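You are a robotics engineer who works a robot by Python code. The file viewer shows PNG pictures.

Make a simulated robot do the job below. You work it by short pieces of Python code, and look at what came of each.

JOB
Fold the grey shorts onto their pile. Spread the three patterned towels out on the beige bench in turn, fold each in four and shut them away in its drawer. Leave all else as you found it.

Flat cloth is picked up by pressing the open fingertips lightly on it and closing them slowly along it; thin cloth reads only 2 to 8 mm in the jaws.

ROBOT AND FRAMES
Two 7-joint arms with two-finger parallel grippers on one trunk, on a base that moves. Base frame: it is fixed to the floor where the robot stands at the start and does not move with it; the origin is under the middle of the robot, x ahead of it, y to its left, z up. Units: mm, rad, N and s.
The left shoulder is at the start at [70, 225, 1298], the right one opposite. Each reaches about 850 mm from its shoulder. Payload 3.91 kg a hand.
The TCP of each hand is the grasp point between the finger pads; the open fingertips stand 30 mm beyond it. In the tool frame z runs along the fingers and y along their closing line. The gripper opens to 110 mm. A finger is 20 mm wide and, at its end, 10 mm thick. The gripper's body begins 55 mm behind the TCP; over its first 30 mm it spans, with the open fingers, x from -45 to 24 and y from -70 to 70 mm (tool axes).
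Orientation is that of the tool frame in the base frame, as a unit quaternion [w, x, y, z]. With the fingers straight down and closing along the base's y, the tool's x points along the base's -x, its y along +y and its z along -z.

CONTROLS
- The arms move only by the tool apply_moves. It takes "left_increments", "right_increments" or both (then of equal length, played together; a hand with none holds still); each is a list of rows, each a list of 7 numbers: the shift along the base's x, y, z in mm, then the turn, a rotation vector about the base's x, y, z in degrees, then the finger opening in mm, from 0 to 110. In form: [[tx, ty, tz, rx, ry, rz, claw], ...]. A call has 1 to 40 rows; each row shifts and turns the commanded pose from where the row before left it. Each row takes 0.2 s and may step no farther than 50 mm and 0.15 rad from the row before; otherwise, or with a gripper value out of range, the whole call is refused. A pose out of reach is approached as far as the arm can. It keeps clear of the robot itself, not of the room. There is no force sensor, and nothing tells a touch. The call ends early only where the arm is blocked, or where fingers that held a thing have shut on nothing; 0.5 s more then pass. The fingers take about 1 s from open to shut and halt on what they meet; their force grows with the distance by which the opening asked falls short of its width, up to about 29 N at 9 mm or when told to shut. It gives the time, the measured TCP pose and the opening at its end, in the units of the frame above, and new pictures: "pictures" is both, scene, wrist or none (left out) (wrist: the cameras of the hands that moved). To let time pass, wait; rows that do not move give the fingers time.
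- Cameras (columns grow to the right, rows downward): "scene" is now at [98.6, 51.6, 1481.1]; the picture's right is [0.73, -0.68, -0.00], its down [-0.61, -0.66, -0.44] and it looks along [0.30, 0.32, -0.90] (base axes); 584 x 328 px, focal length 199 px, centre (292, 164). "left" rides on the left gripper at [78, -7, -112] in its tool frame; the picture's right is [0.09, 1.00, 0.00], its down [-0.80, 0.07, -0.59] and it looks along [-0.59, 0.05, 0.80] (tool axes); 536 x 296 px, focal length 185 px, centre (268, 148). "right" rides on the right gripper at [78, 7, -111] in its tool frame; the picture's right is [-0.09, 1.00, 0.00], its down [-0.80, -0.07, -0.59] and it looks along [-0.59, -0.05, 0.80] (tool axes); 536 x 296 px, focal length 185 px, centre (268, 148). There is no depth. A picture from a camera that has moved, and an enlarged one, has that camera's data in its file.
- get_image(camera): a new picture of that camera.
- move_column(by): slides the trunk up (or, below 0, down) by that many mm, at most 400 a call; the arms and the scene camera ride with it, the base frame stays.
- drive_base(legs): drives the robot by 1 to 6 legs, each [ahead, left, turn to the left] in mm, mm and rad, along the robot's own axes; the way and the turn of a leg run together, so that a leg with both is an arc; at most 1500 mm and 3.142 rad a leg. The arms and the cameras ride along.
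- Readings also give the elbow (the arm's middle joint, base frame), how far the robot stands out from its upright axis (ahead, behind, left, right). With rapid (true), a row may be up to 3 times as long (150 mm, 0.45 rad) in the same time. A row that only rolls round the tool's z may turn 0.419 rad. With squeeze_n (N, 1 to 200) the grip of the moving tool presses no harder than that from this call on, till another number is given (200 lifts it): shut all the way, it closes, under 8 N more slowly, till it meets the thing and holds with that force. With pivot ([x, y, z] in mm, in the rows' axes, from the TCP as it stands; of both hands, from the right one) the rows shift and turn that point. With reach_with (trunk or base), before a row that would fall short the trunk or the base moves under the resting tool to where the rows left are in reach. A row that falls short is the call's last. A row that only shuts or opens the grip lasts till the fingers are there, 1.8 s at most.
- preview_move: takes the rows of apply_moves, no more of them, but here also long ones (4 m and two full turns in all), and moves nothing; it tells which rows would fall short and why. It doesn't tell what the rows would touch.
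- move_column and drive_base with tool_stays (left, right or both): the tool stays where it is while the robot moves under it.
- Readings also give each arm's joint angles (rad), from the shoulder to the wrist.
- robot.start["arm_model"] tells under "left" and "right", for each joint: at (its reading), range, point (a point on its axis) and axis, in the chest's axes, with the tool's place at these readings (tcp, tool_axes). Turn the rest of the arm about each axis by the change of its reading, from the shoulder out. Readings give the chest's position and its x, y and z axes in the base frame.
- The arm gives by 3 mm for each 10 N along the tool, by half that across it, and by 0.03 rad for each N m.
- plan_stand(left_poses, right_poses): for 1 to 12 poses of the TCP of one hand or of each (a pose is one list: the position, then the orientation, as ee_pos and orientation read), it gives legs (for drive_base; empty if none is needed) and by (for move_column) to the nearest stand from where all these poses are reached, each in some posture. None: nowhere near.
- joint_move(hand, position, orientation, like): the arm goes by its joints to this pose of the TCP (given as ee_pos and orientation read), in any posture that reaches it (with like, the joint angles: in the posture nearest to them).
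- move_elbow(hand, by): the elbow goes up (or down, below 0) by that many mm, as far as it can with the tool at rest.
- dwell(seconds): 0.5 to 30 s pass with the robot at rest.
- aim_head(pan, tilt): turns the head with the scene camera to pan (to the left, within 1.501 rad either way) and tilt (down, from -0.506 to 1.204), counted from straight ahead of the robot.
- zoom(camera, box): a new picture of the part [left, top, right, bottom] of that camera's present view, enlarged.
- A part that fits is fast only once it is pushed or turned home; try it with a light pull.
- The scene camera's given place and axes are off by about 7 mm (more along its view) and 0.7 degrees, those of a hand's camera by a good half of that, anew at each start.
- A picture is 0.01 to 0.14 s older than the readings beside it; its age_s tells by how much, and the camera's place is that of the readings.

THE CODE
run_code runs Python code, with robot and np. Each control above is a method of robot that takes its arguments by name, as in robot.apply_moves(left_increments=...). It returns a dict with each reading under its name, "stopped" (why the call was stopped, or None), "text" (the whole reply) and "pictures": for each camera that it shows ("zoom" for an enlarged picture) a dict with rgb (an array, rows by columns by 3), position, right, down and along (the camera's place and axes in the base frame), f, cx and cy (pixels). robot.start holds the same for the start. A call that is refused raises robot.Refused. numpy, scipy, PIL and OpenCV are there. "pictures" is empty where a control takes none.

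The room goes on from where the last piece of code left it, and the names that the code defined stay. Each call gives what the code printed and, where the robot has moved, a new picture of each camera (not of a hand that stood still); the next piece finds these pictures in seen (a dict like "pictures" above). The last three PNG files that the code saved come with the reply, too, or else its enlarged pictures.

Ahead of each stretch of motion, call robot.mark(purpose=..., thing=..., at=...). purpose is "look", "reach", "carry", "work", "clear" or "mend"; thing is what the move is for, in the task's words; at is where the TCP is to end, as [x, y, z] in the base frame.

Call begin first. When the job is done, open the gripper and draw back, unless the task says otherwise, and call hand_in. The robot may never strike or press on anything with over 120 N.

Request:
begin()

```text
The code runs in /workdir/runs/start0.
time: 0.0
left_ee_pos: [316.4, 408.9, 831.5]
left_orientation: [-0.001, 0.0, 1.0, -0.001]
left_opening: 110.0
left_joint angles: [-0.236, 1.271, -0.248, 1.84, -1.166, -0.41, 1.756]
left_elbow: [67.0, 510.0, 1203.0]
right_ee_pos: [302.1, 58.2, 771.0]
right_orientation: [0.0, 0.0, 1.0, 0.0]
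right_opening: 110.0
right_joint angles: [0.161, 0.009, -0.813, 1.421, -1.201, -1.44, 2.004]
right_elbow: [132.0, -213.0, 1004.0]
trunk travel left (down, up): [-793.0, 147.0]
robot x, y, heading: [-1.3, 0.6, 0.005]
stands out: [380.0, 260.0, 580.0, 290.0]
chest position: [3.1, 2.8, 1298.2]
chest axes: [[1.0, 0.0, -0.0024], [0.0, 1.0, -0.0022], [0.0024, 0.0022, 1.0]]
head pan, tilt: [0.822, 1.11]
at 0 s; pictures: scene, right, left
```

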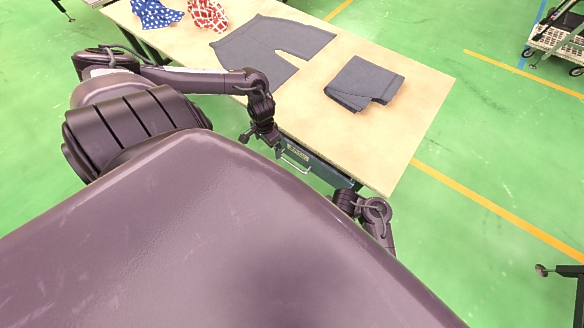

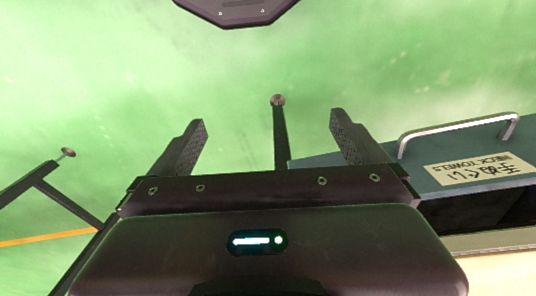

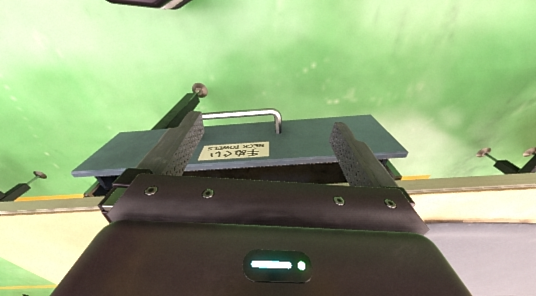

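```python
from PIL import Image
import json
print(robot.start.keys())
print(robot.start['arm_model'])
for k,v in robot.start['pictures'].items():
    print(k,{a:b for a,b in v.items() if a!='rgb'})
z=robot.zoom(camera='scene',box=[90,0,300,118])
z=robot.zoom(camera='scene',box=[190,0,400,118])
z=robot.zoom(camera='scene',box=[240,40,470,210])
```

```text
dict_keys(['stopped', 'text', 'time', 'left_ee_pos', 'left_orientation', 'left_opening', 'left_joint angles', 'left_elbow', 'right_ee_pos', 'right_orientation', 'right_opening', 'right_joint angles', 'right_elbow', 'trunk travel left (down, up)', 'robot x, y, heading', 'stands out', 'chest position', 'chest axes', 'head pan, tilt', 'pictures', 'arm_model'])
{'left': {'at': [-0.23527, 1.27095, -0.24766, 1.83905, -1.16571, -0.4098, 1.75615], 'range': [[-1.15192, 2.96706], [-0.40143, 2.56563], [-2.56563, 2.56563], [0.03491, 2.51327], [-1.46608, 1.46608], [-2.00713, 2.00713], [-3.00197, 3.00197]], 'point': [[66.9, 152.2, 0.7], [66.9, 222.2, 0.8], [60.8, 308.2, -24.8], [64.2, 507.5, -93.8], [317.1, 433.7, -204.3], [311.8, 404.6, -273.2], [312.0, 404.8, -328.2]], 'axis': [[0.0, -1.0, -0.0022], [0.973, 0.0005, -0.2308], [0.0682, -0.956, 0.2853], [-0.4524, -0.2845, -0.8452], [-0.17, -0.9029, 0.3949], [-0.9829, 0.1841, -0.0021], [-0.0028, -0.0034, 1.0]], 'slides': [False, False, False, False, False, False, False], 'tcp': [312.3, 405.2, -463.2], 'tool_axes': [[-1.0, -0.0001, -0.0028], [-0.0001, 1.0, 0.0034], [0.0028, 0.0034, -1.0]]}, 'right': {'at': [0.16092, 0.00925, -0.81332, 1.42122, -1.20114, -1.4392, 2.00434], 'range': [[-1.15192, 2.96706], [-0.40143, 2.56563], [-2.56563, 2.56563], [0.03491, 2.51327], [-1.46608, 1.46608], [-2.00713, 2.00713], [-3.00197, 3.00197]], 'point': [[66.9, -157.8, 0.0], [66.9, -227.8, -0.1], [81.5, -228.5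, -88.9], [129.3, -215.4, -294.0], [328.7, -13.4, -325.7], [297.5, 54.1, -335.4], [297.8, 54.4, -390.4]], 'axis': [[0.0, -1.0, -0.0022], [-0.9867, 0.0003, -0.1626], [0.1626, -0.0071, -0.9867], [0.7158, -0.6874, 0.1229], [0.0596, -0.1153, -0.9915], [0.9074, 0.4203, 0.0057], [0.0045, 0.0039, -1.0]], 'slides': [False, False, False, False, False, False, False], 'tcp': [298.4, 54.9, -525.4], 'tool_axes': [[-1.0, -0.0002, -0.0045], [-0.0003, 1.0, 0.0039], [0.0045, 0.0039, -1.0]]}}
scene {'position': array([  98.6,   51.6, 1481.1]), 'right': array([ 7.322e-01, -6.811e-01, -3.000e-04]), 'down': array([-0.6111, -0.6567, -0.4418]), 'along': array([ 0.3008,  0.3236, -0.8971]), 'f': 198.6, 'cx': 292.0, 'cy': 164.0, 'age_s': 0.022}
right {'position': array([224.1,  64.2, 881.9]), 'right': array([ 8.89e-02,  9.96e-01, -4.00e-04]), 'down': array([ 0.8019, -0.0713,  0.5933]), 'along': array([ 0.5909, -0.053 , -0.8051]), 'f': 184.9, 'cx': 268.0, 'cy': 148.0, 'age_s': 0.028}
left {'position': array([239. , 402.3, 942.5]), 'right': array([-8.690e-02,  9.962e-01, -7.000e-04]), 'down': array([0.8029, 0.0705, 0.592 ]), 'along': array([ 0.5898,  0.0509, -0.8059]), 'f': 184.9, 'cx': 268.0, 'cy': 148.0, 'age_s': 0.017}
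at 0 s; pictures: 002_zoom.png, 003_zoom.png, 004_zoom.png
```

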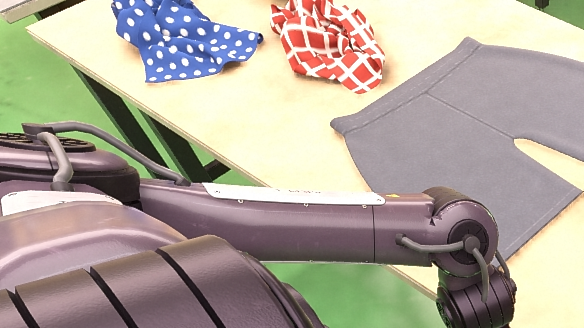

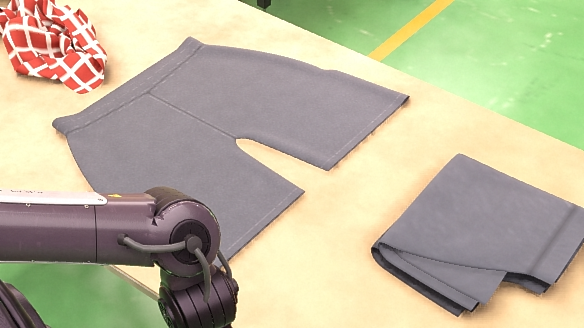

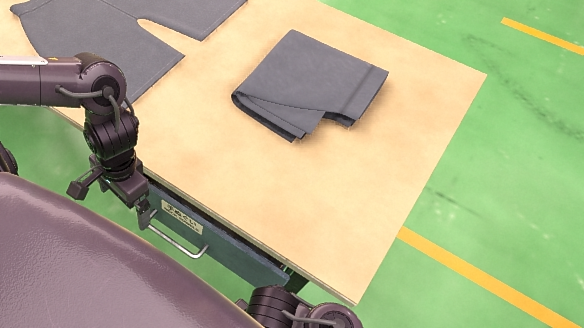

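```python
import numpy as np, cv2
from scipy.spatial.transform import Rotation as R
np.set_printoptions(precision=1,suppress=True,linewidth=160)
def ray(p,u,v):
    d=p['along']+p['right']*(u-p['cx'])/p['f']+p['down']*(v-p['cy'])/p['f']
    return p['position'],d/np.linalg.norm(d)
def onz(p,u,v,z):
    o,d=ray(p,u,v); return o+d*(z-o[2])/d[2]
def proj(p,X):
    d=np.array(X,float)-p['position']
    return np.array([p['cx']+p['f']*(d@p['right'])/(d@p['along']),p['cy']+p['f']*(d@p['down'])/(d@p['along'])])
def tri(obs):
    A=np.zeros((3,3));b=np.zeros(3)
    for p,u,v in obs:
        o,d=ray(p,u,v);M=np.eye(3)-np.outer(d,d);A+=M;b+=M@o
    X=np.linalg.solve(A,b)
    return X,[float(np.linalg.norm(np.cross(X-ray(p,u,v)[0],ray(p,u,v)[1]))) for p,u,v in obs]
S0=robot.start['pictures']
Z0=z['pictures']['zoom']
print({a:b for a,b in Z0.items() if a!='rgb'})
zl=robot.zoom(camera='left',box=[60,60,420,260])['pictures']['zoom']
zr=robot.zoom(camera='right',box=[250,90,536,270])['pictures']['zoom']
robot.mark(purpose='look',thing='beige bench',at=[316,409,831])
r=robot.aim_head(pan=0.9,tilt=0.75)
S1=r['pictures']['scene']
print(r['text'])
```

```text
{'position': array([  98.6,   51.6, 1481.1]), 'right': array([ 0.7, -0.7, -0. ]), 'down': array([-0.6, -0.7, -0.4]), 'along': array([ 0.3,  0.3, -0.9]), 'f': 383.1, 'cx': 170.4, 'cy': 239.2, 'age_s': 0.022}
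time: 1.2
left_ee_pos: [316.8, 408.9, 831.5]
left_orientation: [-0.002, 0.0, 1.0, -0.001]
left_opening: 110.0
left_joint angles: [-0.232, 1.269, -0.25, 1.836, -1.169, -0.408, 1.754]
left_elbow: [67.0, 510.0, 1202.0]
right_ee_pos: [302.2, 58.4, 771.3]
right_orientation: [-0.001, 0.0, 1.0, -0.001]
right_opening: 110.0
right_joint angles: [0.159, 0.005, -0.808, 1.421, -1.204, -1.443, 2.004]
right_elbow: [131.0, -212.0, 1004.0]
trunk travel left (down, up): [-793.0, 147.0]
robot x, y, heading: [-1.3, 0.6, 0.005]
stands out: [380.0, 260.0, 580.0, 290.0]
chest position: [3.1, 2.8, 1298.2]
chest axes: [[1.0, 0.0, -0.0024], [0.0, 1.0, -0.0022], [0.0024, 0.0022, 1.0]]
head pan, tilt: [0.901, 0.752]
at 1 s; pictures: scene, 005_zoom.png, 006_zoom.png
```

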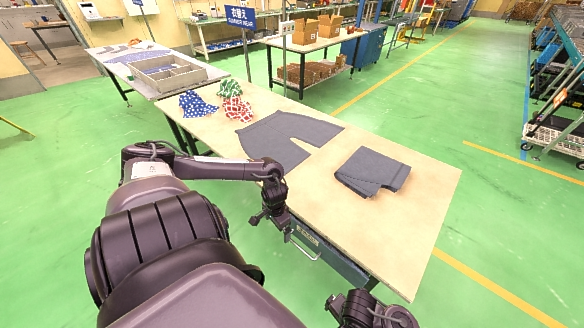

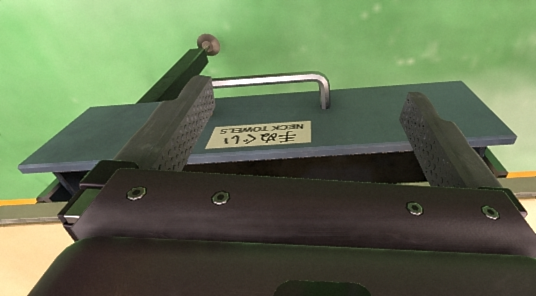

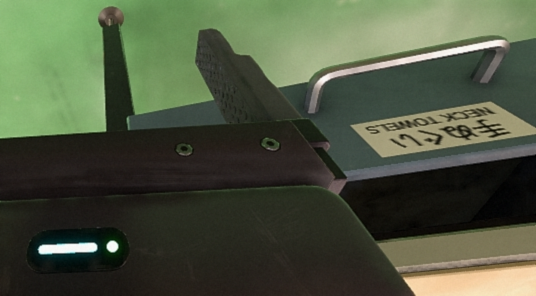

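```python
def zoom(cam,box,name=None):
    p=robot.zoom(camera=cam,box=list(box))['pictures']['zoom']
    if name: Image.fromarray(p['rgb']).save(name+'.png')
    return p
Za=zoom('scene',[140,55,290,139])
Zb=zoom('scene',[320,130,440,198])
Zc=zoom('scene',[255,190,425,310])
```

```text
at 1 s; pictures: 009_zoom.png, 010_zoom.png, 011_zoom.png
```

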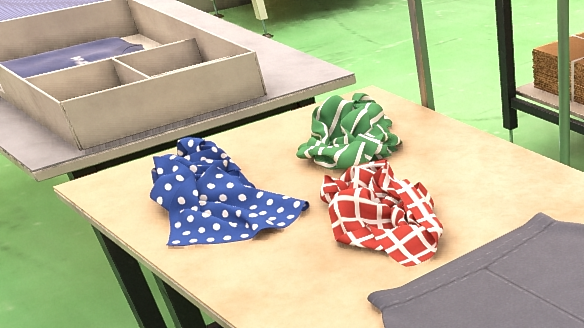

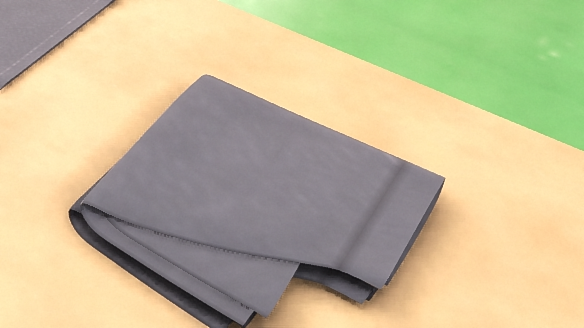

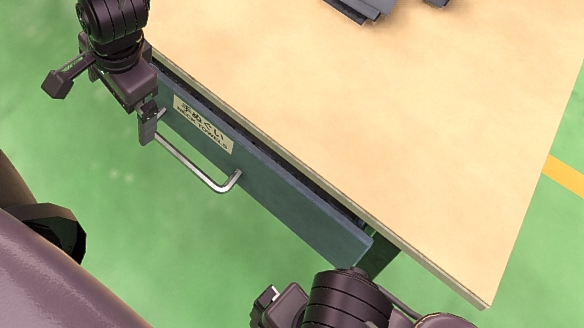

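```python
Zd=zoom('scene',[80,0,270,107])
Ze=zoom('scene',[220,100,360,179])
Zf=zoom('scene',[340,150,480,310])
```

```text
at 1 s; pictures: 012_zoom.png, 013_zoom.png, 014_zoom.png
```

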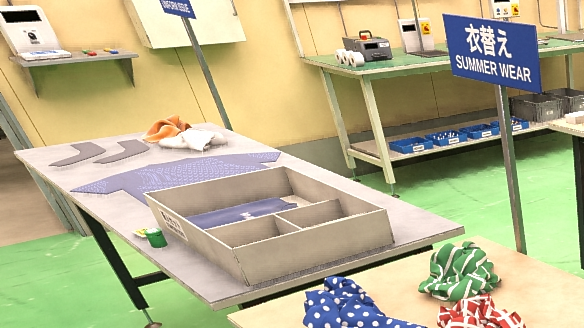

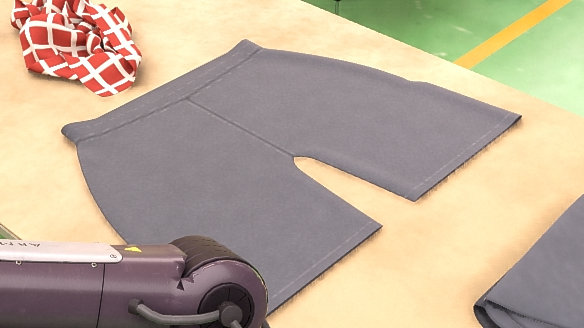

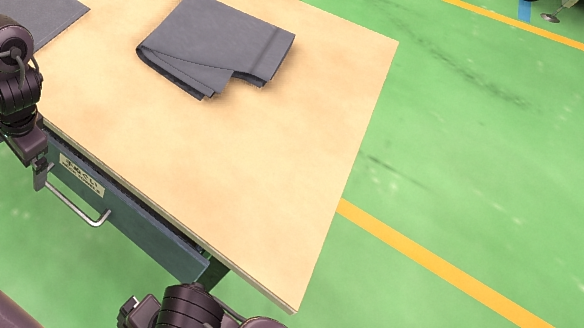

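```python
print('label -y top',tri([(zl,206,149),(zr,382,157),(Zc,233,139)]))
print('label +y top',tri([(zl,311,140),(zr,538,133),(Zc,174,95)]))
print('label -y bot',tri([(zl,213,127),(zr,351,125),(Zc,231,154)]))
print('handle -y foot',tri([(zr,313,110),(Zc,238,173)]))
print('handle +y foot',tri([(zr,484,80),(zl,325,106)]))
print('drawer -y top',tri([(zl,20,167),(Zc,372,244)]))
for zz in (720,740,750,760,780,800):
    print(zz,'edge scene',onz(Zc,488,306,zz),onz(Zc,152,47,zz),'far',onz(S1,461,170,zz),onz(S1,154,103,zz),'left',onz(S0['left'],5,210,zz),onz(S0['left'],530,187,zz),'right',onz(zr,400,266,zz))
Image.fromarray(S0['left']['rgb']).resize((1608,888),Image.LANCZOS).save('a.png')
Image.fromarray(S0['right']['rgb']).resize((1608,888),Image.LANCZOS).save('b.png')
```

```text
label -y top (array([444.6, 302.6, 700.8]), [6.382353364881872, 6.69133746128528, 9.932072926398144])
label +y top (array([424.8, 419.9, 697.6]), [5.604581214702612, 8.052766781019281, 11.890110661122378])
label -y bot (array([441.3, 299.3, 662. ]), [6.904001754062018, 5.896598199577773, 9.910084532185857])
handle -y foot (array([435. , 275.2, 637.6]), [8.199883262804912, 8.199883262804983])
handle +y foot (array([428.3, 439.8, 625.6]), [0.41388081122617326, 0.41388081122615533])
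drawer -y top (array([481.6,  88. , 712.1]), [6.428992464390828, 6.428992464390854])
720 edge scene [524.8 -44.  720. ] [432.6 506.8 720. ] far [1341.4  102.4  720. ] [ 173.4 2068.6  720. ] left [599.5 -90.3 720. ] [446.5 884.3 720. ] right [611.1 374.2 720. ]
740 edge scene [514.3 -41.  740. ] [424.4 495.8 740. ] far [1310.1  101.7  740. ] [ 171.8 2018.   740. ] left [567.1 -46.  740. ] [427.8 840.9 740. ] right [563.3 335.9 740. ]
750 edge scene [509.  -39.6 750. ] [420.3 490.3 750. ] far [1294.5  101.3  750. ] [ 171.  1992.7  750. ] left [550.9 -23.9 750. ] [418.5 819.3 750. ] right [539.4 316.7 750. ]
760 edge scene [503.7 -38.1 760. ] [416.1 484.8 760. ] far [1278.9  100.9  760. ] [ 170.2 1967.4  760. ] left [534.7  -1.7 760. ] [409.2 797.6 760. ] right [515.5 297.6 760. ]
780 edge scene [493.2 -35.1 780. ] [407.9 473.8 780. ] far [1247.6  100.2  780. ] [ 168.5 1916.9  780. ] left [502.3  42.6 780. ] [390.5 754.3 780. ] right [467.7 259.3 780. ]
800 edge scene [482.6 -32.1 800. ] [399.7 462.8 800. ] far [1216.4   99.4  800. ] [ 166.9 1866.3  800. ] left [469.9  86.8 800. ] [371.9 711.  800. ] right [419.9 221.  800. ]
at 1 s; pictures: a.png, b.png
```

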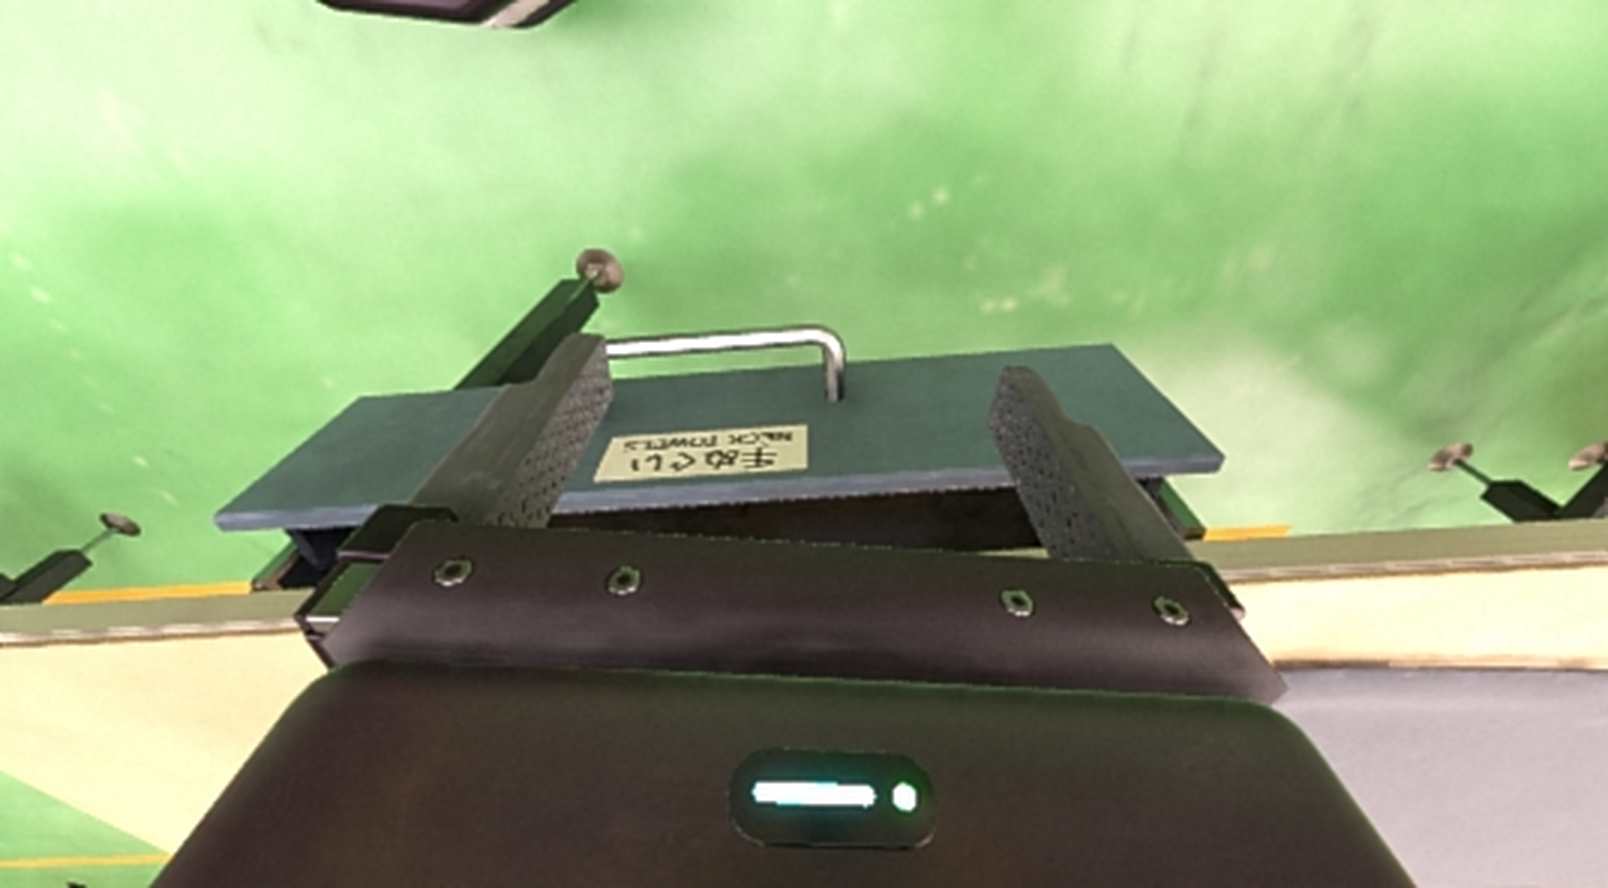

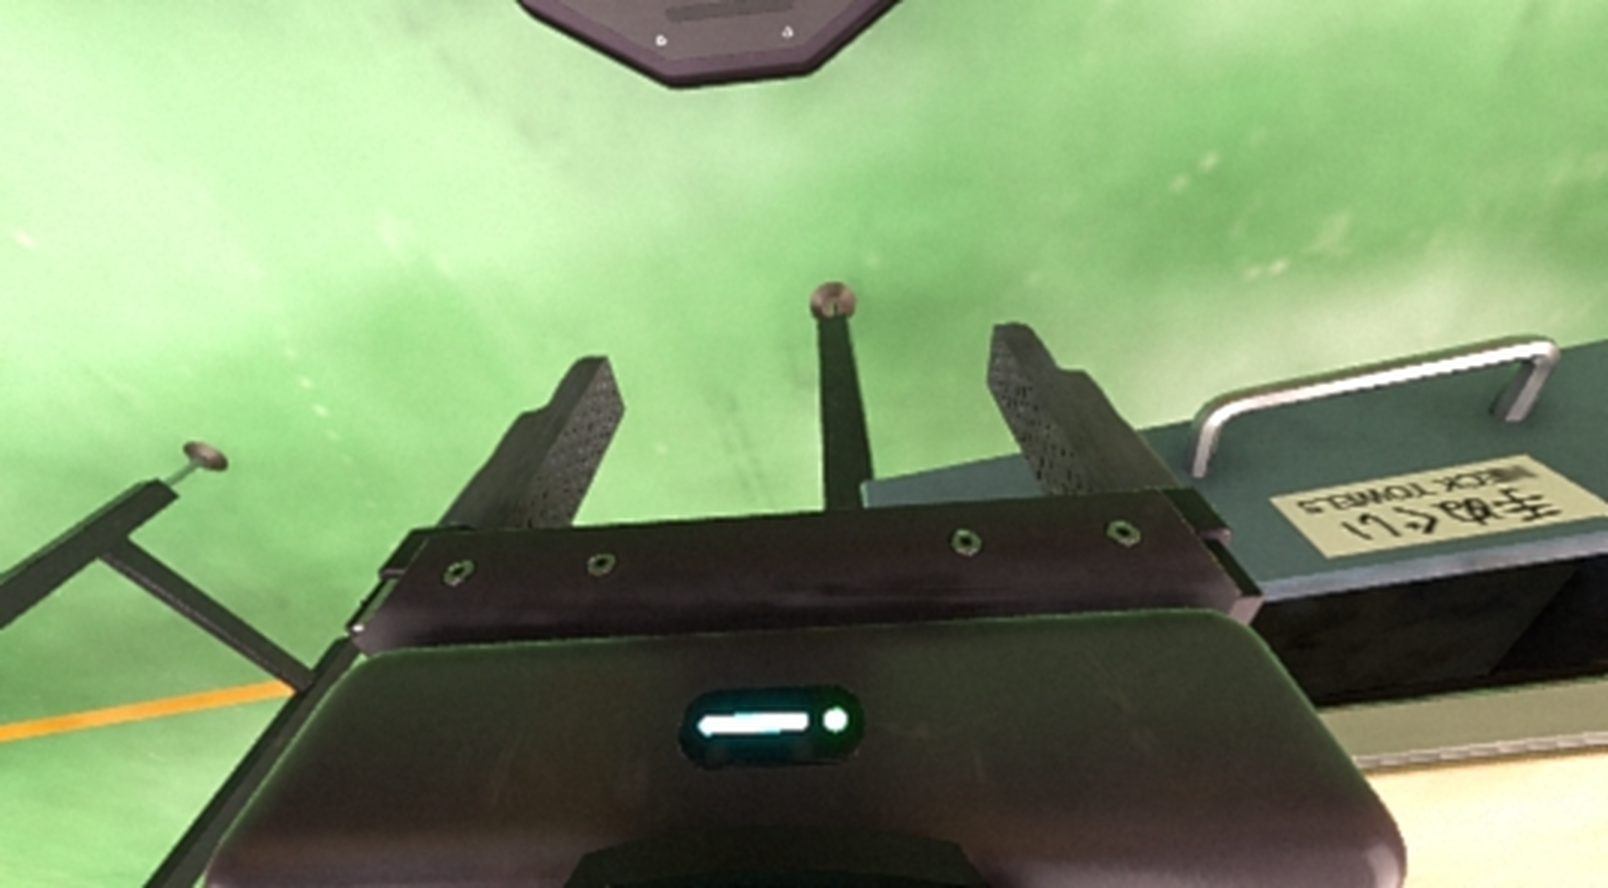

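```python
TH=0.156; O=np.array([515.,-35.,0]); ZT=780.
def setframe():
    global EU,EV
    EU=np.array([np.cos(TH),np.sin(TH),0]);EV=np.array([-np.sin(TH),np.cos(TH),0])
setframe()
def B(u,v,h=0): return O+EU*u+EV*v+np.array([0,0,ZT+h])
def toB(X):
    d=np.array(X,float)-O; return np.array([d@EU,d@EV,X[2]-ZT])
def plan(ps,u0,u1,v0,v1,s=1.0,h=0,name='plan',grid=100):
    # picture: up = +u (away), left = +v
    if isinstance(ps,dict): ps=[ps]
    W=int((v1-v0)*s);H=int((u1-u0)*s)
    vv,uu=np.meshgrid(v1-(np.arange(W)+.5)/s,u1-(np.arange(H)+.5)/s)
    X=O+uu[...,None]*EU+vv[...,None]*EV+np.array([0,0,ZT+h])
    out=np.zeros((H,W,3),np.uint8)
    for p in ps:
        d=X-p['position'];zz=d@p['along']
        mx=(p['cx']+p['f']*(d@p['right'])/zz-.5).astype(np.float32);my=(p['cy']+p['f']*(d@p['down'])/zz-.5).astype(np.float32)
        im=cv2.remap(np.ascontiguousarray(p['rgb']),mx,my,cv2.INTER_CUBIC)
        ok=(zz>0)&(mx>=1)&(my>=1)&(mx<p['rgb'].shape[1]-2)&(my<p['rgb'].shape[0]-2)
        out[ok]=im[ok]
    raw=out.copy()
    if grid:
        g=out.copy()
        for u in range(int(np.ceil(u0/grid))*grid,int(u1)+1,grid):
            y=int((u1-u)*s);cv2.line(g,(0,y),(W,y),(0,0,0),1)
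        for v in range(int(np.ceil(v0/grid))*grid,int(v1)+1,grid):
            x=int((v1-v)*s);cv2.line(g,(x,0),(x,H),(0,0,0),1)
        out=cv2.addWeighted(out,.72,g,.28,0)
        for u in range(int(np.ceil(u0/grid))*grid,int(u1)+1,grid):
            y=int((u1-u)*s);cv2.putText(out,str(u),(2,y-2),0,.42,(160,0,160),1,cv2.LINE_AA)
        for v in range(int(np.ceil(v0/grid))*grid,int(v1)+1,grid):
            x=int((v1-v)*s);cv2.putText(out,str(v),(x+2,12),0,.42,(160,0,160),1,cv2.LINE_AA)
    if name: Image.fromarray(out).save(name+'.png')
    return raw
plan([S1,Zf,Zc,Za,Ze,Zb],-150,900,-100,2100,s=0.7);
```

```text
at 1 s; pictures: plan.png
```

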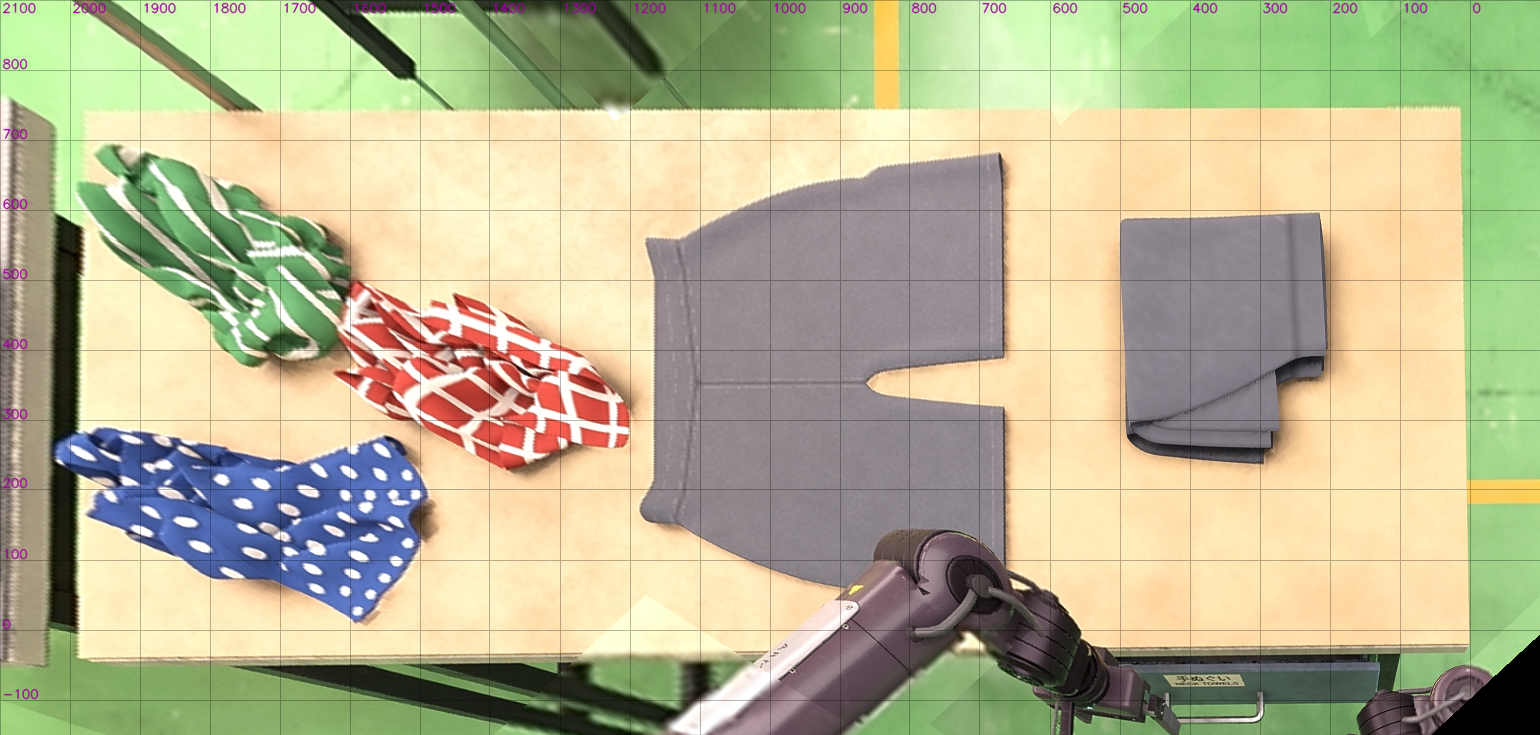

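```python
print(tri([(S0['left'],165,9),(S0['right'],270,24)]))
for zz in (150,200,250,300,400): print(zz,onz(S0['right'],225,29,zz),onz(S0['right'],270,24,zz),onz(S0['left'],165,9,zz),onz(S0['right'],174,0,zz))
print('leg foot',tri([(S0['left'],200,90),(S0['right'],277.5,100)]), toB(tri([(S0['left'],200,90),(S0['right'],277.5,100)])[0]))
print('other feet',toB(onz(S0['left'],483,152,10)),toB(onz(S0['left'],530,152,10)),toB(onz(S0['right'],68,152,10)))
AM=robot.start['arm_model']
def fk(h,q):
    m=AM[h];Rm=np.eye(3);t=np.zeros(3);pts=[];axs=[]
    for i in range(7):
        a=np.array(m['axis'][i]);a=a/np.linalg.norm(a);p=np.array(m['point'][i])
        pts.append(Rm@p+t);axs.append(Rm@a)
        Ri=R.from_rotvec(a*(q[i]-m['at'][i])).as_matrix()
        t=t+Rm@(p-Ri@p);Rm=Rm@Ri
    return Rm@np.array(m['tcp'])+t,Rm@np.array(m['tool_axes']).T,np.array(pts),np.array(axs)
from scipy.optimize import least_squares
def ik(h,P,Rt,q0=None,tries=1):
    m=AM[h];lo=np.array(m['range'])[:,0]+.02;hi=np.array(m['range'])[:,1]-.02
    best=None;rng=np.random.default_rng(0)
    for k in range(tries):
        qs=np.clip(np.array(m['at'] if q0 is None else q0),lo+1e-3,hi-1e-3) if k==0 else rng.uniform(lo,hi)
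        def f(q):
            p,Rr,_,_=fk(h,q);return np.r_[p-P,200*R.from_matrix(Rr@Rt.T).as_rotvec(),0.3*(q-qs)]
        s=least_squares(f,qs,bounds=(lo,hi),max_nfev=80)
        e=np.linalg.norm(s.fun[:6])
        if best is None or e<best[0]: best=(e,s.x)
        if e<1: break
    return best
RD=np.diag([-1.,1,-1])
def Rt(yaw=0,pitch=0,roll=0):
    # degrees, bench axes: yaw about z first, then roll (tip to +v), pitch (tip away from robot)
    return (R.from_euler('y',-pitch,degrees=True)*R.from_euler('x',roll,degrees=True)*R.from_euler('z',yaw,degrees=True)).as_matrix()@RD
for dz in (-490,-400,-330):
  for pitch in (0,20,35,50):
    out=[]
    for x in range(500,901,25):
        e,q=ik('left',np.array([x,220,dz]),Rt(0,pitch),tries=2)
        if e>2: break
        out=[x,np.round(q,2)]
    print(dz,pitch,out)
```

```text
(array([257.5,  67.3, 190.2]), [2.316093510399838, 2.316093510399929])
150 [257.5 -83.  150. ] [257.   67.6 150. ] [260.9  49.3 150. ] [ 169.1 -223.   150. ]
200 [255.2 -73.  200. ] [254.8  67.4 200. ] [259.6  71.6 200. ] [ 172.9 -203.4  200. ]
250 [252.9 -62.9 250. ] [252.5  67.1 250. ] [258.2  93.8 250. ] [ 176.6 -183.8  250. ]
300 [250.6 -52.9 300. ] [250.3  66.9 300. ] [256.8 116.1 300. ] [ 180.4 -164.2  300. ]
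400 [246.1 -32.7 400. ] [245.8  66.4 400. ] [254.  160.7 400. ] [ 187.9 -124.9  400. ]
leg foot (array([588.9,  79.3,  -8.8]), [4.771032229235213, 4.771032229235275]) [  90.7  101.5 -788.8]
other feet [ 603.5 1787.4 -770. ] [ 623.9 2084.9 -770. ] [   91.4 -1175.6  -770. ]
-490 0 [650, array([ 1. ,  0.1, -0.1,  0.2, -0.3, -1.2,  0.3])]
-490 20 [700, array([ 0.9,  0.1, -0.5,  0.3, -0.5, -0.8,  0.8])]
-490 35 [725, array([ 0.9,  0.2, -0.8,  0.5, -0.4, -0.5,  1. ])]
-490 50 [750, array([ 0.8,  0.2, -1. ,  0.5, -0.1, -0.3,  1. ])]
-400 0 [675, array([ 1.1,  0.1, -0.1,  0.3, -0.7, -1.4,  0.6])]
-400 20 [750, array([ 1.1,  0.1, -0.2,  0.2, -0.3, -0.9,  0.4])]
-400 35 [775, array([ 1.1,  0.2, -0.7,  0.4, -0.5, -0.6,  0.9])]
-400 50 [800, array([ 1. ,  0.2, -0.9,  0.5, -0.2, -0.4,  1. ])]
-330 0 [700, array([ 1.2,  0.1, -0. ,  0.3, -0.6, -1.5,  0.5])]
-330 20 [775, array([ 1.3,  0. , -0. ,  0.1, -0.1, -1.1,  0.1])]
-330 35 [800, array([ 1.2,  0.1, -0.5,  0.3, -0.5, -0.7,  0.8])]
-330 50 [825, array([ 1.1,  0.2, -0.8,  0.5, -0.3, -0.4,  1. ])]
at 1 s; pictures: none, as the robot has not moved
```

```python
r=robot.preview_move(right_increments=[[0,-58,0,0,0,0,110]]+[[-20,0,0,0,0,0,110]]*14)
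print(r['text'])
r=robot.preview_move(right_increments=[[0,-58,60,0,0,0,110]]+[[-20,0,0,0,0,0,110]]*14)
print(r['text'])
def quat(Rm):
    x,y,z,w=R.from_matrix(Rm).as_quat();return [w,x,y,z]
def RB(): return R.from_euler('z',TH).as_matrix()
def pose(u,v,h,yaw=0,pitch=0,roll=0): return list(B(u,v,h))+quat(RB()@Rt(yaw,pitch,roll))
r=robot.plan_stand(left_poses=[pose(535,1140,25,0,35)],right_poses=[pose(650,720,25,0,35)])
print(r['text'])
r=robot.plan_stand(left_poses=[pose(535,1140,25,0,35),pose(180,1140,30,0,0)],right_poses=[pose(650,720,25,0,35),pose(60,720,30,0,0)])
print(r['text'])
```

```text
right hand would fall short: row 14, 15 (row 14: the arm would meet the robot's body; short by 8.0 mm and 0.0 rad; no clear posture reaches the last pose from here; it does with the base -71.0 mm ahead and 71.0 to the left; it does with the tool turned by [0.0, 0.262, 0.0] rad about the base axes; with reach_with the robot looks for a place from which the rows are in reach)
right hand would fall short: row 15 (row 15: the arm would meet the robot's body; short by 22.0 mm and 0.0 rad; no clear posture reaches the last pose from here; it does with the base 0.0 mm ahead and 100.0 to the left; it does with the tool turned by [-0.192, 0.192, 0.0] rad about the base axes; with reach_with the robot looks for a place from which the rows are in reach)
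legs: [[375.0, 750.0, 0.0], [0.0, 0.0, 0.262]]
by: -200.0
legs: [[375.0, 825.0, 0.0], [0.0, 0.0, 0.262]]
by: 0.0
at 1 s; pictures: scene
```

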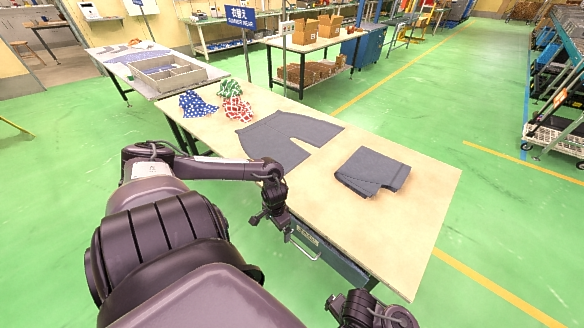

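```python
for dz in (-120,-60,120,180,240,300,360):
    r=robot.preview_move(right_increments=[[0,-58,dz,0,0,0,110]]+[[-20,0,0,0,0,0,110]]*17)
    print(771+dz,r['text'][:170])
for dz in (-60,60,180,240,300):
    r=robot.preview_move(right_increments=[[0,-58,dz,0,0,90,110]]+[[-20,0,0,0,0,0,110]]*20)
    print('yaw90',771+dz,r['text'][:170])
```

```text
651 right hand would fall short: row 14, 15, 16, 17, 18 (row 14: the arm would meet the robot's body; short by 8.0 mm and 0.0 rad; no clear posture reaches the last pose from
711 right hand would fall short: row 14, 15, 16, 17, 18 (row 14: the arm would meet the robot's body; short by 8.0 mm and 0.0 rad; no clear posture reaches the last pose from
891 right hand would fall short: row 9, 10, 11, 12, 13, 14, 15, 16, 17, 18 (row 9: the arm would meet the robot's body; short by 19.0 mm and 0.0 rad; no clear posture reaches
951 right hand would fall short: row 1, 2, 3, 4, 5, 6, 7, 8, 9, 10, 11, 12, 13, 14, 15, 16, 17, 18 (row 1: joint 6 at its end (1 is at the shoulder); short by 8.0 mm and 0.0 
1011 right hand would fall short: row 1, 2, 3, 4, 5, 6, 7, 8, 9, 10, 11, 12, 13, 14, 15, 16, 17, 18 (row 1: joint 6 at its end (1 is at the shoulder); short by 70.0 mm and 0.0
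1071 right hand would fall short: row 1, 2, 3, 4, 5, 6, 7, 8, 9, 10, 11, 12, 13, 14, 15, 16, 17, 18 (row 1: joint 6 at its end (1 is at the shoulder); short by 130.0 mm and 0.
1131 right hand would fall short: row 1, 2, 3, 4, 5, 6, 7, 8, 9, 10, 11, 12, 13, 14, 15, 16, 17, 18 (row 1: joint 6 at its end (1 is at the shoulder); short by 190.0 mm and 0.
yaw90 711 right hand would fall short: row 16, 17, 18, 19, 20, 21 (row 16: the arm would meet the robot's body; short by 14.0 mm and 0.0 rad; no clear posture reaches the last pose
yaw90 831 right hand would fall short: row 16, 17, 18, 19, 20, 21 (row 16: the arm would meet the robot's body; short by 14.0 mm and 0.0 rad; no clear posture reaches the last pose
yaw90 951 right hand would fall short: row 7, 8, 9, 10, 11, 12, 13, 14, 15, 16, 17, 18, 19, 20, 21 (row 7: the arm would meet the robot's body; short by 8.0 mm and 0.0 rad; no clea
yaw90 1011 right hand would fall short: row 7, 8, 9, 10, 11, 12, 13, 14, 15, 16, 17, 18, 19, 20, 21 (row 7: the arm would meet the robot's body; short by 20.0 mm and 0.0 rad; no cle
yaw90 1071 right hand would fall short: row 6, 7, 8, 9, 10, 11, 12, 13, 14, 15, 16, 17, 18, 19, 20, 21 (row 6: the arm would meet the robot's body; short by 15.0 mm and 0.0 rad; no
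at 1 s; pictures: scene
```

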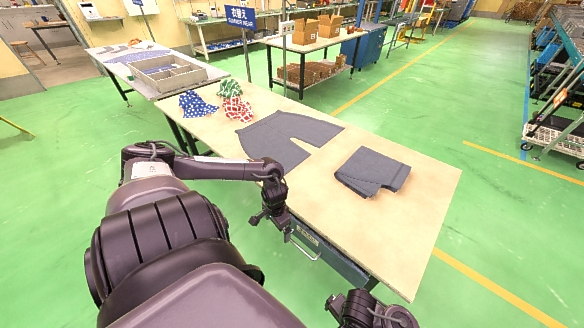

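```python
from scipy.spatial.transform import Slerp
from scipy.interpolate import PchipInterpolator
LAST={'r':r}
ST=dict(robot.start)
def upd(r):
    for k,v in r.items():
        if k not in('pictures','text'): ST[k]=v
    return r
upd(robot.get_image(camera='scene'))
def meas(h):
    w,x,y,z=ST[h+'_orientation'];return np.array(ST[h+'_ee_pos'],float),R.from_quat([x,y,z,w]).as_matrix()
CMD={h:[*meas(h),110.] for h in('left','right')}
def sync(hs=('left','right')):
    for h in hs: CMD[h][0],CMD[h][1]=meas(h)
def W(u,v,h,yaw=0,pitch=0,roll=0,o=None):
    # waypoint given by the fingertip point in bench coordinates
    Rm=RB()@Rt(yaw,pitch,roll); return (B(u,v,h)-30*Rm[:,2],Rm,o)
def tip(h,cmd=False):
    p,Rm=(CMD[h][0],CMD[h][1]) if cmd else meas(h);return toB(p+30*Rm[:,2])
def mkrows(L=None,Rr=None,step=40,rstep=.12,n=None,smooth=True):
    paths={h:w for h,w in(('left',L),('right',Rr)) if w}
    K=max(len(w) for w in paths.values());full={}
    for h,w in paths.items():
        w=list(w)+[None]*(K-len(w));f=[tuple(CMD[h])]
        for x in w:
            if x is None: f.append(f[-1])
            else: f.append((f[-1][0] if x[0] is None else x[0],f[-1][1] if x[1] is None else x[1],f[-1][2] if x[2] is None else x[2]))
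        full[h]=f
    steps=step if hasattr(step,'__len__') else [step]*K
    ns=[]
    for k in range(K):
        m=1
        for f in full.values():
            m=max(m,np.linalg.norm(f[k+1][0]-f[k][0])/steps[k],np.linalg.norm(R.from_matrix(f[k+1][1]@f[k][1].T).as_rotvec())/rstep)
        ns.append(int(np.ceil(m-1e-6)) if n is None or n[k] is None else n[k])
    for it in range(30):
        T=np.r_[0,np.cumsum(ns)];t=np.arange(T[-1]+1);out={};bad=set()
        for h,f in full.items():
            Pp=np.array([x[0] for x in f])
            P=PchipInterpolator(T,Pp)(t) if smooth and K>1 else np.array([np.interp(t,T,Pp[:,i]) for i in range(3)]).T
            Rs=Slerp(T,R.from_matrix([x[1] for x in f]))(t);o=np.interp(t,T,[x[2] for x in f])
            dP=np.diff(P,axis=0);dR=(Rs[1:]*Rs[:-1].inv()).as_rotvec()
            for i in np.where((np.linalg.norm(dP,axis=1)>49)|(np.linalg.norm(dR,axis=1)>.148))[0]: bad.add(int(np.searchsorted(T,i,side='right')-1))
            out[h+'_increments']=[[float(a) for a in [*dP[i],*np.degrees(dR[i]),np.clip(o[i+1],0,110)]] for i in range(len(dP))]
        if not bad: break
        for k in bad: ns[k]+=1
    return out,{h:list(f[-1]) for h,f in full.items()}
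def state():
    for h in('left','right'): print(h,'tip',tip(h),'cmd',tip(h,True),'open',ST[h+'_opening'],'q',[round(a,2) for a in ST[h+'_joint angles']],'elb',toB(ST[h+'_elbow']))
    x,y,a=ST['robot x, y, heading'];print('robot',toB([x,y,ZT])[:2],round(a-TH,3),'chest z',ST['chest position'][2],'t',ST['time'],'stopped',ST['stopped'])
def pv(L=None,Rr=None,**k):
    rows,end=mkrows(L,Rr,**k);N=len(list(rows.values())[0])
    if N>40:
        rows,end=mkrows(L,Rr,**{**k,'step':48,'rstep':.145});rows={a:b[:40] for a,b in rows.items()}
    t=robot.preview_move(**rows)['text'];print(N,'rows:',t);return t
def go(L=None,Rr=None,pictures=None,check=True,extra={},quiet=False,**k):
    rows,end=mkrows(L,Rr,**k);N=len(list(rows.values())[0])
    for i in range(0,N,40):
        part={a:b[i:i+40] for a,b in rows.items()}
        if check:
            t=robot.preview_move(**part)['text']
            if 'would fall short' in t:
                if i: sync()
                raise Exception('NOT RUN (from row %d of %d): '%(i,N)+t)
        kw=dict(extra)
        if pictures and i+40>=N: kw['pictures']=pictures
        r=upd(robot.apply_moves(**part,**kw))
        if r['stopped']:
            print('STOPPED',r['text']);sync(end.keys())
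            for h in end: CMD[h][2]=end[h][2]
            state();raise Exception('stopped')
    for h in end: CMD[h]=end[h]
    if not quiet: state()
    return r
def mark(p,t,w): robot.mark(purpose=p,thing=t,at=[float(a) for a in (w[0] if isinstance(w,tuple) else w)])
def chk(h,w,ru,rv,cz,hd=0,q0=None,tries=3):
    Rc=R.from_euler('z',TH+hd).as_matrix();c=B(ru,rv,0)+Rc@np.array([4,2,0]);c[2]=cz
    e,q=ik(h,Rc.T@(w[0]-c),Rc.T@w[1],q0,tries);return round(e,1),[round(a,2) for a in q]
for cz in (1298,1220):
  print(cz)
  for h,ws in (('left',[W(540,1140,0,0,25),W(450,1140,150,0,30),W(355,1140,180,0,30),W(170,1140,15,0,30)]),('right',[W(657,700,0,0,25),W(500,700,230,0,30),W(355,700,280,0,30),W(200,700,230,0,30),W(55,700,15,0,20)])):
    q=None
    for w in ws:
        e,q=chk(h,w,-80,900,cz,0,q);print(h,toB(w[0]),e,q)
```

```text
1298
left [ 527.3 1140.    27.2] 0.0 [np.float64(0.55), np.float64(0.54), np.float64(-0.7), np.float64(1.19), np.float64(-0.71), np.float64(-0.78), np.float64(1.28)]
left [ 435. 1140.  176.] 0.0 [np.float64(0.42), np.float64(0.83), np.float64(-0.5), np.float64(1.9), np.float64(-1.25), np.float64(-0.89), np.float64(1.91)]
left [ 340. 1140.  206.] 0.0 [np.float64(0.27), np.float64(1.04), np.float64(-0.43), np.float64(2.28), np.float64(-1.4), np.float64(-0.84), np.float64(2.26)]
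left [ 155. 1140.   41.] 0.0 [np.float64(-0.44), np.float64(1.23), np.float64(-1.02), np.float64(2.25), np.float64(0.63), np.float64(-0.78), np.float64(0.9)]
right [644.3 700.   27.2] 0.0 [np.float64(0.98), np.float64(0.05), np.float64(-0.49), np.float64(0.21), np.float64(-0.36), np.float64(-0.65), np.float64(0.64)]
right [485. 700. 256.] 0.0 [np.float64(0.26), np.float64(-0.06), np.float64(0.05), np.float64(1.91), np.float64(-0.47), np.float64(-1.66), np.float64(0.4)]
right [340. 700. 306.] 0.0 [np.float64(-0.06), np.float64(-0.2), np.float64(0.05), np.float64(2.47), np.float64(-0.44), np.float64(-1.9), np.float64(0.27)]
right [185. 700. 256.] 87.9 [np.float64(-0.4), np.float64(-0.38), np.float64(0.05), np.float64(2.49), np.float64(-1.45), np.float64(-1.99), np.float64(1.12)]
right [ 44.7 700.   43.2] 0.0 [np.float64(-1.13), np.float64(0.78), np.float64(-0.58), np.float64(2.33), np.float64(0.7), np.float64(-0.7), np.float64(0.32)]
1220
left [ 527.3 1140.    27.2] 0.0 [np.float64(0.59), np.float64(0.58), np.float64(-0.59), np.float64(1.35), np.float64(-1.01), np.float64(-0.88), np.float64(1.48)]
left [ 435. 1140.  176.] 0.0 [np.float64(0.88), np.float64(0.99), np.float64(-0.83), np.float64(2.0), np.float64(-1.45), np.float64(-0.66), np.float64(2.3)]
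left [ 340. 1140.  206.] 0.0 [np.float64(1.2), np.float64(1.25), np.float64(-1.15), np.float64(2.4), np.float64(-1.45), np.float64(-0.5), np.float64(2.63)]
left [ 155. 1140.   41.] 2.9 [np.float64(1.0), np.float64(1.4), np.float64(-2.55), np.float64(2.49), np.float64(0.86), np.float64(-0.9), np.float64(1.0)]
right [644.3 700.   27.2] 0.0 [np.float64(0.99), np.float64(0.25), np.float64(-0.74), np.float64(0.63), np.float64(-0.77), np.float64(-0.75), np.float64(1.18)]
right [485. 700. 256.] 0.0 [np.float64(0.45), np.float64(-0.22), np.float64(0.18), np.float64(1.94), np.float64(-0.67), np.float64(-1.9), np.float64(0.44)]
right [340. 700. 306.] 0.0 [np.float64(2.6), np.float64(0.93), np.float64(-2.25), np.float64(2.44), np.float64(-1.18), np.float64(0.0), np.float64(2.98)]
right [185. 700. 256.] 103.7 [np.float64(2.19), np.float64(1.02), np.float64(-1.87), np.float64(2.49), np.float64(-1.45), np.float64(0.21), np.float64(2.98)]
right [ 44.7 700.   43.2] 17.7 [np.float64(-0.3), np.float64(1.11), np.float64(-1.68), np.float64(2.49), np.float64(1.45), np.float64(-0.79), np.float64(0.25)]
at 1 s; pictures: none, as the robot has not moved
```

```python
def rod(a,t):
    K=np.array([[0,-a[2],a[1]],[a[2],0,-a[0]],[-a[1],a[0],0]]);return np.eye(3)+np.sin(t)*K+(1-np.cos(t))*K@K
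MM={h:dict(a=[np.array(a)/np.linalg.norm(a) for a in AM[h]['axis']],p=[np.array(p) for p in AM[h]['point']],at=np.array(AM[h]['at']),tcp=np.array(AM[h]['tcp']),T=R.from_matrix(np.array(AM[h]['tool_axes']).T).as_matrix(),lo=np.array(AM[h]['range'])[:,0],hi=np.array(AM[h]['range'])[:,1]) for h in AM}
def fk(h,q):
    m=MM[h];Rm=np.eye(3);t=np.zeros(3);pts=np.zeros((7,3));axs=np.zeros((7,3))
    for i in range(7):
        a=m['a'][i];p=m['p'][i];pts[i]=Rm@p+t;axs[i]=Rm@a
        Ri=rod(a,q[i]-m['at'][i]);t=t+Rm@(p-Ri@p);Rm=Rm@Ri
    return Rm@m['tcp']+t,Rm@m['T'],pts,axs
def ik(h,P,Rt_,q0=None,tries=1,it=60):
    m=MM[h];lo=m['lo']+.03;hi=m['hi']-.03;mid=(lo+hi)/2;half=(hi-lo)/2
    q=np.clip(np.array((([.2,.6,-.6,1.6,-.6,-.9,1.2]) if q0 is None else q0),float),lo,hi)
    for k in range(it):
        p,Rr,pts,axs=fk(h,q)
        e=np.r_[P-p,200*R.from_matrix(Rt_@Rr.T).as_rotvec()]
        J=np.vstack([np.cross(axs,p-pts).T,200*axs.T])
        x=(q-mid)/half;g=-(x**5)*.25-.02*x
        w=np.ones(7)
        for rep in range(2):
            Jw=J*w;Ji=Jw.T@np.linalg.inv(Jw@Jw.T+40*np.eye(6))
            dq=w*(Ji@e+((np.eye(7)-Ji@Jw)@(g*w) if k<it-15 else 0))
            w=w*~(((q>=hi-1e-6)&(dq>0))|((q<=lo+1e-6)&(dq<0)))
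        dq*=min(1,.3/max(1e-9,np.abs(dq).max()));q=np.clip(q+dq,lo,hi)
    p,Rr,pts,axs=fk(h,q)
    return float(np.linalg.norm(np.r_[P-p,200*R.from_matrix(Rt_@Rr.T).as_rotvec()])),q
def chk(h,ws,ru,rv,cz,hd=0,q0=None,show=False):
    Rc=R.from_euler('z',TH+hd).as_matrix();c=B(ru,rv,0)+Rc@np.array([4,2,0]);c[2]=cz
    q=q0;E=0;M=9
    for w in ws:
        e,q=ik(h,Rc.T@(w[0]-c),Rc.T@w[1],q,it=40);m=min((q-MM[h]['lo']).min(),(MM[h]['hi']-q).min())
        E=max(E,e);M=min(M,m)
        if show: print(h,toB(w[0]),round(e,1),[round(float(a),2) for a in q],'elbow',np.round(toB(Rc@fk(h,q)[2][3]+c)))
    return round(E,1),round(float(M),2)
wl=[W(540,1140,0,0,25),W(450,1140,100,0,30),W(355,1140,130,0,30),W(260,1140,100,0,30),W(170,1140,15,0,20)]
wr=[W(657,700,0,0,35),W(520,700,150,0,35),W(355,700,200,0,35),W(200,700,150,0,25),W(55,700,15,0,10)]
for ru in (-80,-120,-160):
  for cz in (1298,1240):
    for hd,rv in ((0,920),(0,1000),(.2,920),(.2,1000)):
        print(ru,cz,hd,rv,chk('left',wl,ru,rv,cz,hd),chk('right',wr,ru,rv,cz,hd))
```

```text
-80 1298 0 920 (0.0, 0.1) (36.6, 0.03)
-80 1298 0 1000 (0.0, 0.14) (79.7, 0.03)
-80 1298 0.2 920 (0.0, 0.21) (150.1, 0.03)
-80 1298 0.2 1000 (0.0, 0.25) (36.3, 0.03)
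-80 1240 0 920 (72.7, 0.03) (105.2, 0.03)
-80 1240 0 1000 (0.0, 0.03) (55.7, 0.03)
-80 1240 0.2 920 (0.0, 0.06) (101.4, 0.03)
-80 1240 0.2 1000 (0.0, 0.12) (80.7, 0.03)
-120 1298 0 920 (0.0, 0.2) (14.4, 0.03)
-120 1298 0 1000 (0.0, 0.23) (30.7, 0.03)
-120 1298 0.2 920 (0.0, 0.32) (63.8, 0.03)
-120 1298 0.2 1000 (0.0, 0.34) (20.7, 0.03)
-120 1240 0 920 (0.0, 0.05) (52.1, 0.03)
-120 1240 0 1000 (0.0, 0.09) (31.5, 0.03)
-120 1240 0.2 920 (0.0, 0.17) (74.9, 0.03)
-120 1240 0.2 1000 (0.0, 0.22) (49.4, 0.03)
-160 1298 0 920 (0.0, 0.31) (48.5, 0.03)
-160 1298 0 1000 (0.0, 0.33) (131.5, 0.03)
-160 1298 0.2 920 (4.1, 0.22) (14.9, 0.03)
-160 1298 0.2 1000 (14.1, 0.14) (33.8, 0.03)
-160 1240 0 920 (0.0, 0.16) (23.0, 0.03)
-160 1240 0 1000 (0.0, 0.2) (27.0, 0.03)
-160 1240 0.2 920 (0.0, 0.3) (67.2, 0.03)
-160 1240 0.2 1000 (0.0, 0.26) (27.0, 0.03)
at 1 s; pictures: none, as the robot has not moved
```

```python
def Wrel(x,y,z,yaw=0,pitch=0,roll=0,o=None):
    X,Y,a=ST['robot x, y, heading'];Rc=R.from_euler('z',a).as_matrix()
    return (np.array([X,Y,0])+Rc@np.array([x,y,z],float),Rc@Rt(yaw,pitch,roll),o)
def drive(u,v,hd=0,ride=True,**kw):
    X,Y,a=ST['robot x, y, heading'];T=B(u,v)[:2]-[X,Y];d=TH+hd-a
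    c,s=np.cos(a+d/2),np.sin(a+d/2);k=1 if abs(d)<1e-4 else (d/2)/np.sin(d/2)
    r=upd(robot.drive_base(legs=[[float(k*(c*T[0]+s*T[1])),float(k*(-s*T[0]+c*T[1])),float(d)]],**kw));sync();state();return r
wl=Wrel(400,330,960,0,25,0,60);wr=Wrel(400,-330,960,0,25,0,60)
mark('reach','grey shorts',wr)
go([Wrel(350,380,900,0,12,0,85),wl],[Wrel(330,-120,890,0,12,0,85),wr])
robot.mark(purpose='reach',thing='grey shorts',at=[float(a) for a in B(200,600,180)])
r=drive(-200,930)
r=upd(robot.aim_head(pan=0,tilt=1.1))
```

```text
left tip [-48.1 379.1 153.8] cmd [-46.9 379.6 152.8] open 60.0 q [-0.35, 1.68, -0.1, 2.27, -0.78, -0.46, 2.12] elb [-324.1  616.8  540. ]
right tip [-147.4 -273.3  153.4] cmd [-146.2 -272.9  152.8] open 59.8 q [-0.2, -0.13, 0.24, 2.27, 0.72, -1.63, -1.0] elb [-504.2  -77.6  223. ]
robot [-504.5  115.4] -0.151 chest z 1298.5 t 7.7 stopped None
left tip [ 212.3 1281.5  153.5] cmd [ 212.3 1281.5  153.5] open 60.0 q [-0.34, 1.68, -0.11, 2.28, -0.77, -0.47, 2.13] elb [ -96.5 1471.9  542. ]
right tip [216.7 621.5 153.7] cmd [216.7 621.5 153.7] open 59.8 q [-0.2, -0.14, 0.24, 2.26, 0.72, -1.63, -1.01] elb [-165.9  760.   223. ]
robot [-195.9  945.8] 0.003 chest z 1298.5 t 12.6 stopped None
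at 14 s; pictures: scene, right, left
```

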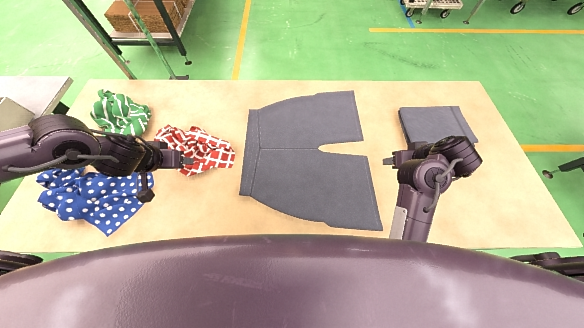

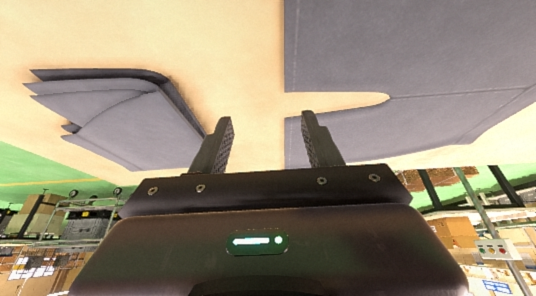

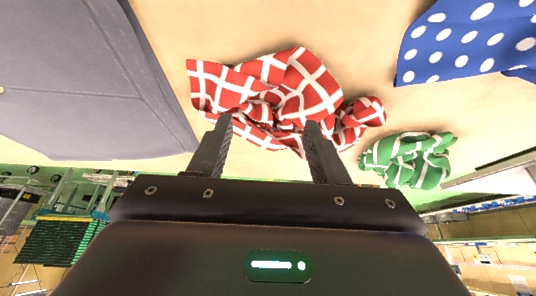

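```python
P2=dict(seen)
def tiles(cam,box,nx,ny,pad=4):
    l,t,r_,b=box;out=[]
    for i in range(nx):
        for j in range(ny):
            out.append(zoom(cam,[max(0,l+(r_-l)*i/nx-pad),max(0,t+(b-t)*j/ny-pad),l+(r_-l)*(i+1)/nx+pad,t+(b-t)*(j+1)/ny+pad]))
    return out
T2=tiles('scene',[0,70,578,256],3,2)
TR2=tiles('right',[0,0,530,180],2,1);TL2=tiles('left',[0,0,530,190],2,1)
plan([P2['scene']]+T2,-100,850,-100,2100,s=.7,name='a');plan([P2['right']]+TR2,100,800,150,1300,s=1,name='b');plan([P2['left']]+TL2,100,800,700,1900,s=1,name='c');
print({a:b for a,b in P2['scene'].items() if a!='rgb'},toB(P2['scene']['position']))
```

```text
{'position': array([ 292.8,  891.2, 1482.2]), 'right': array([ 0.2, -1. ,  0. ]), 'down': array([-0.9, -0.1, -0.5]), 'along': array([ 0.4,  0.1, -0.9]), 'f': 198.6, 'cx': 292.0, 'cy': 164.0, 'age_s': 0.04} [-75.6 949.5 702.2]
at 14 s; pictures: a.png, b.png, c.png
```

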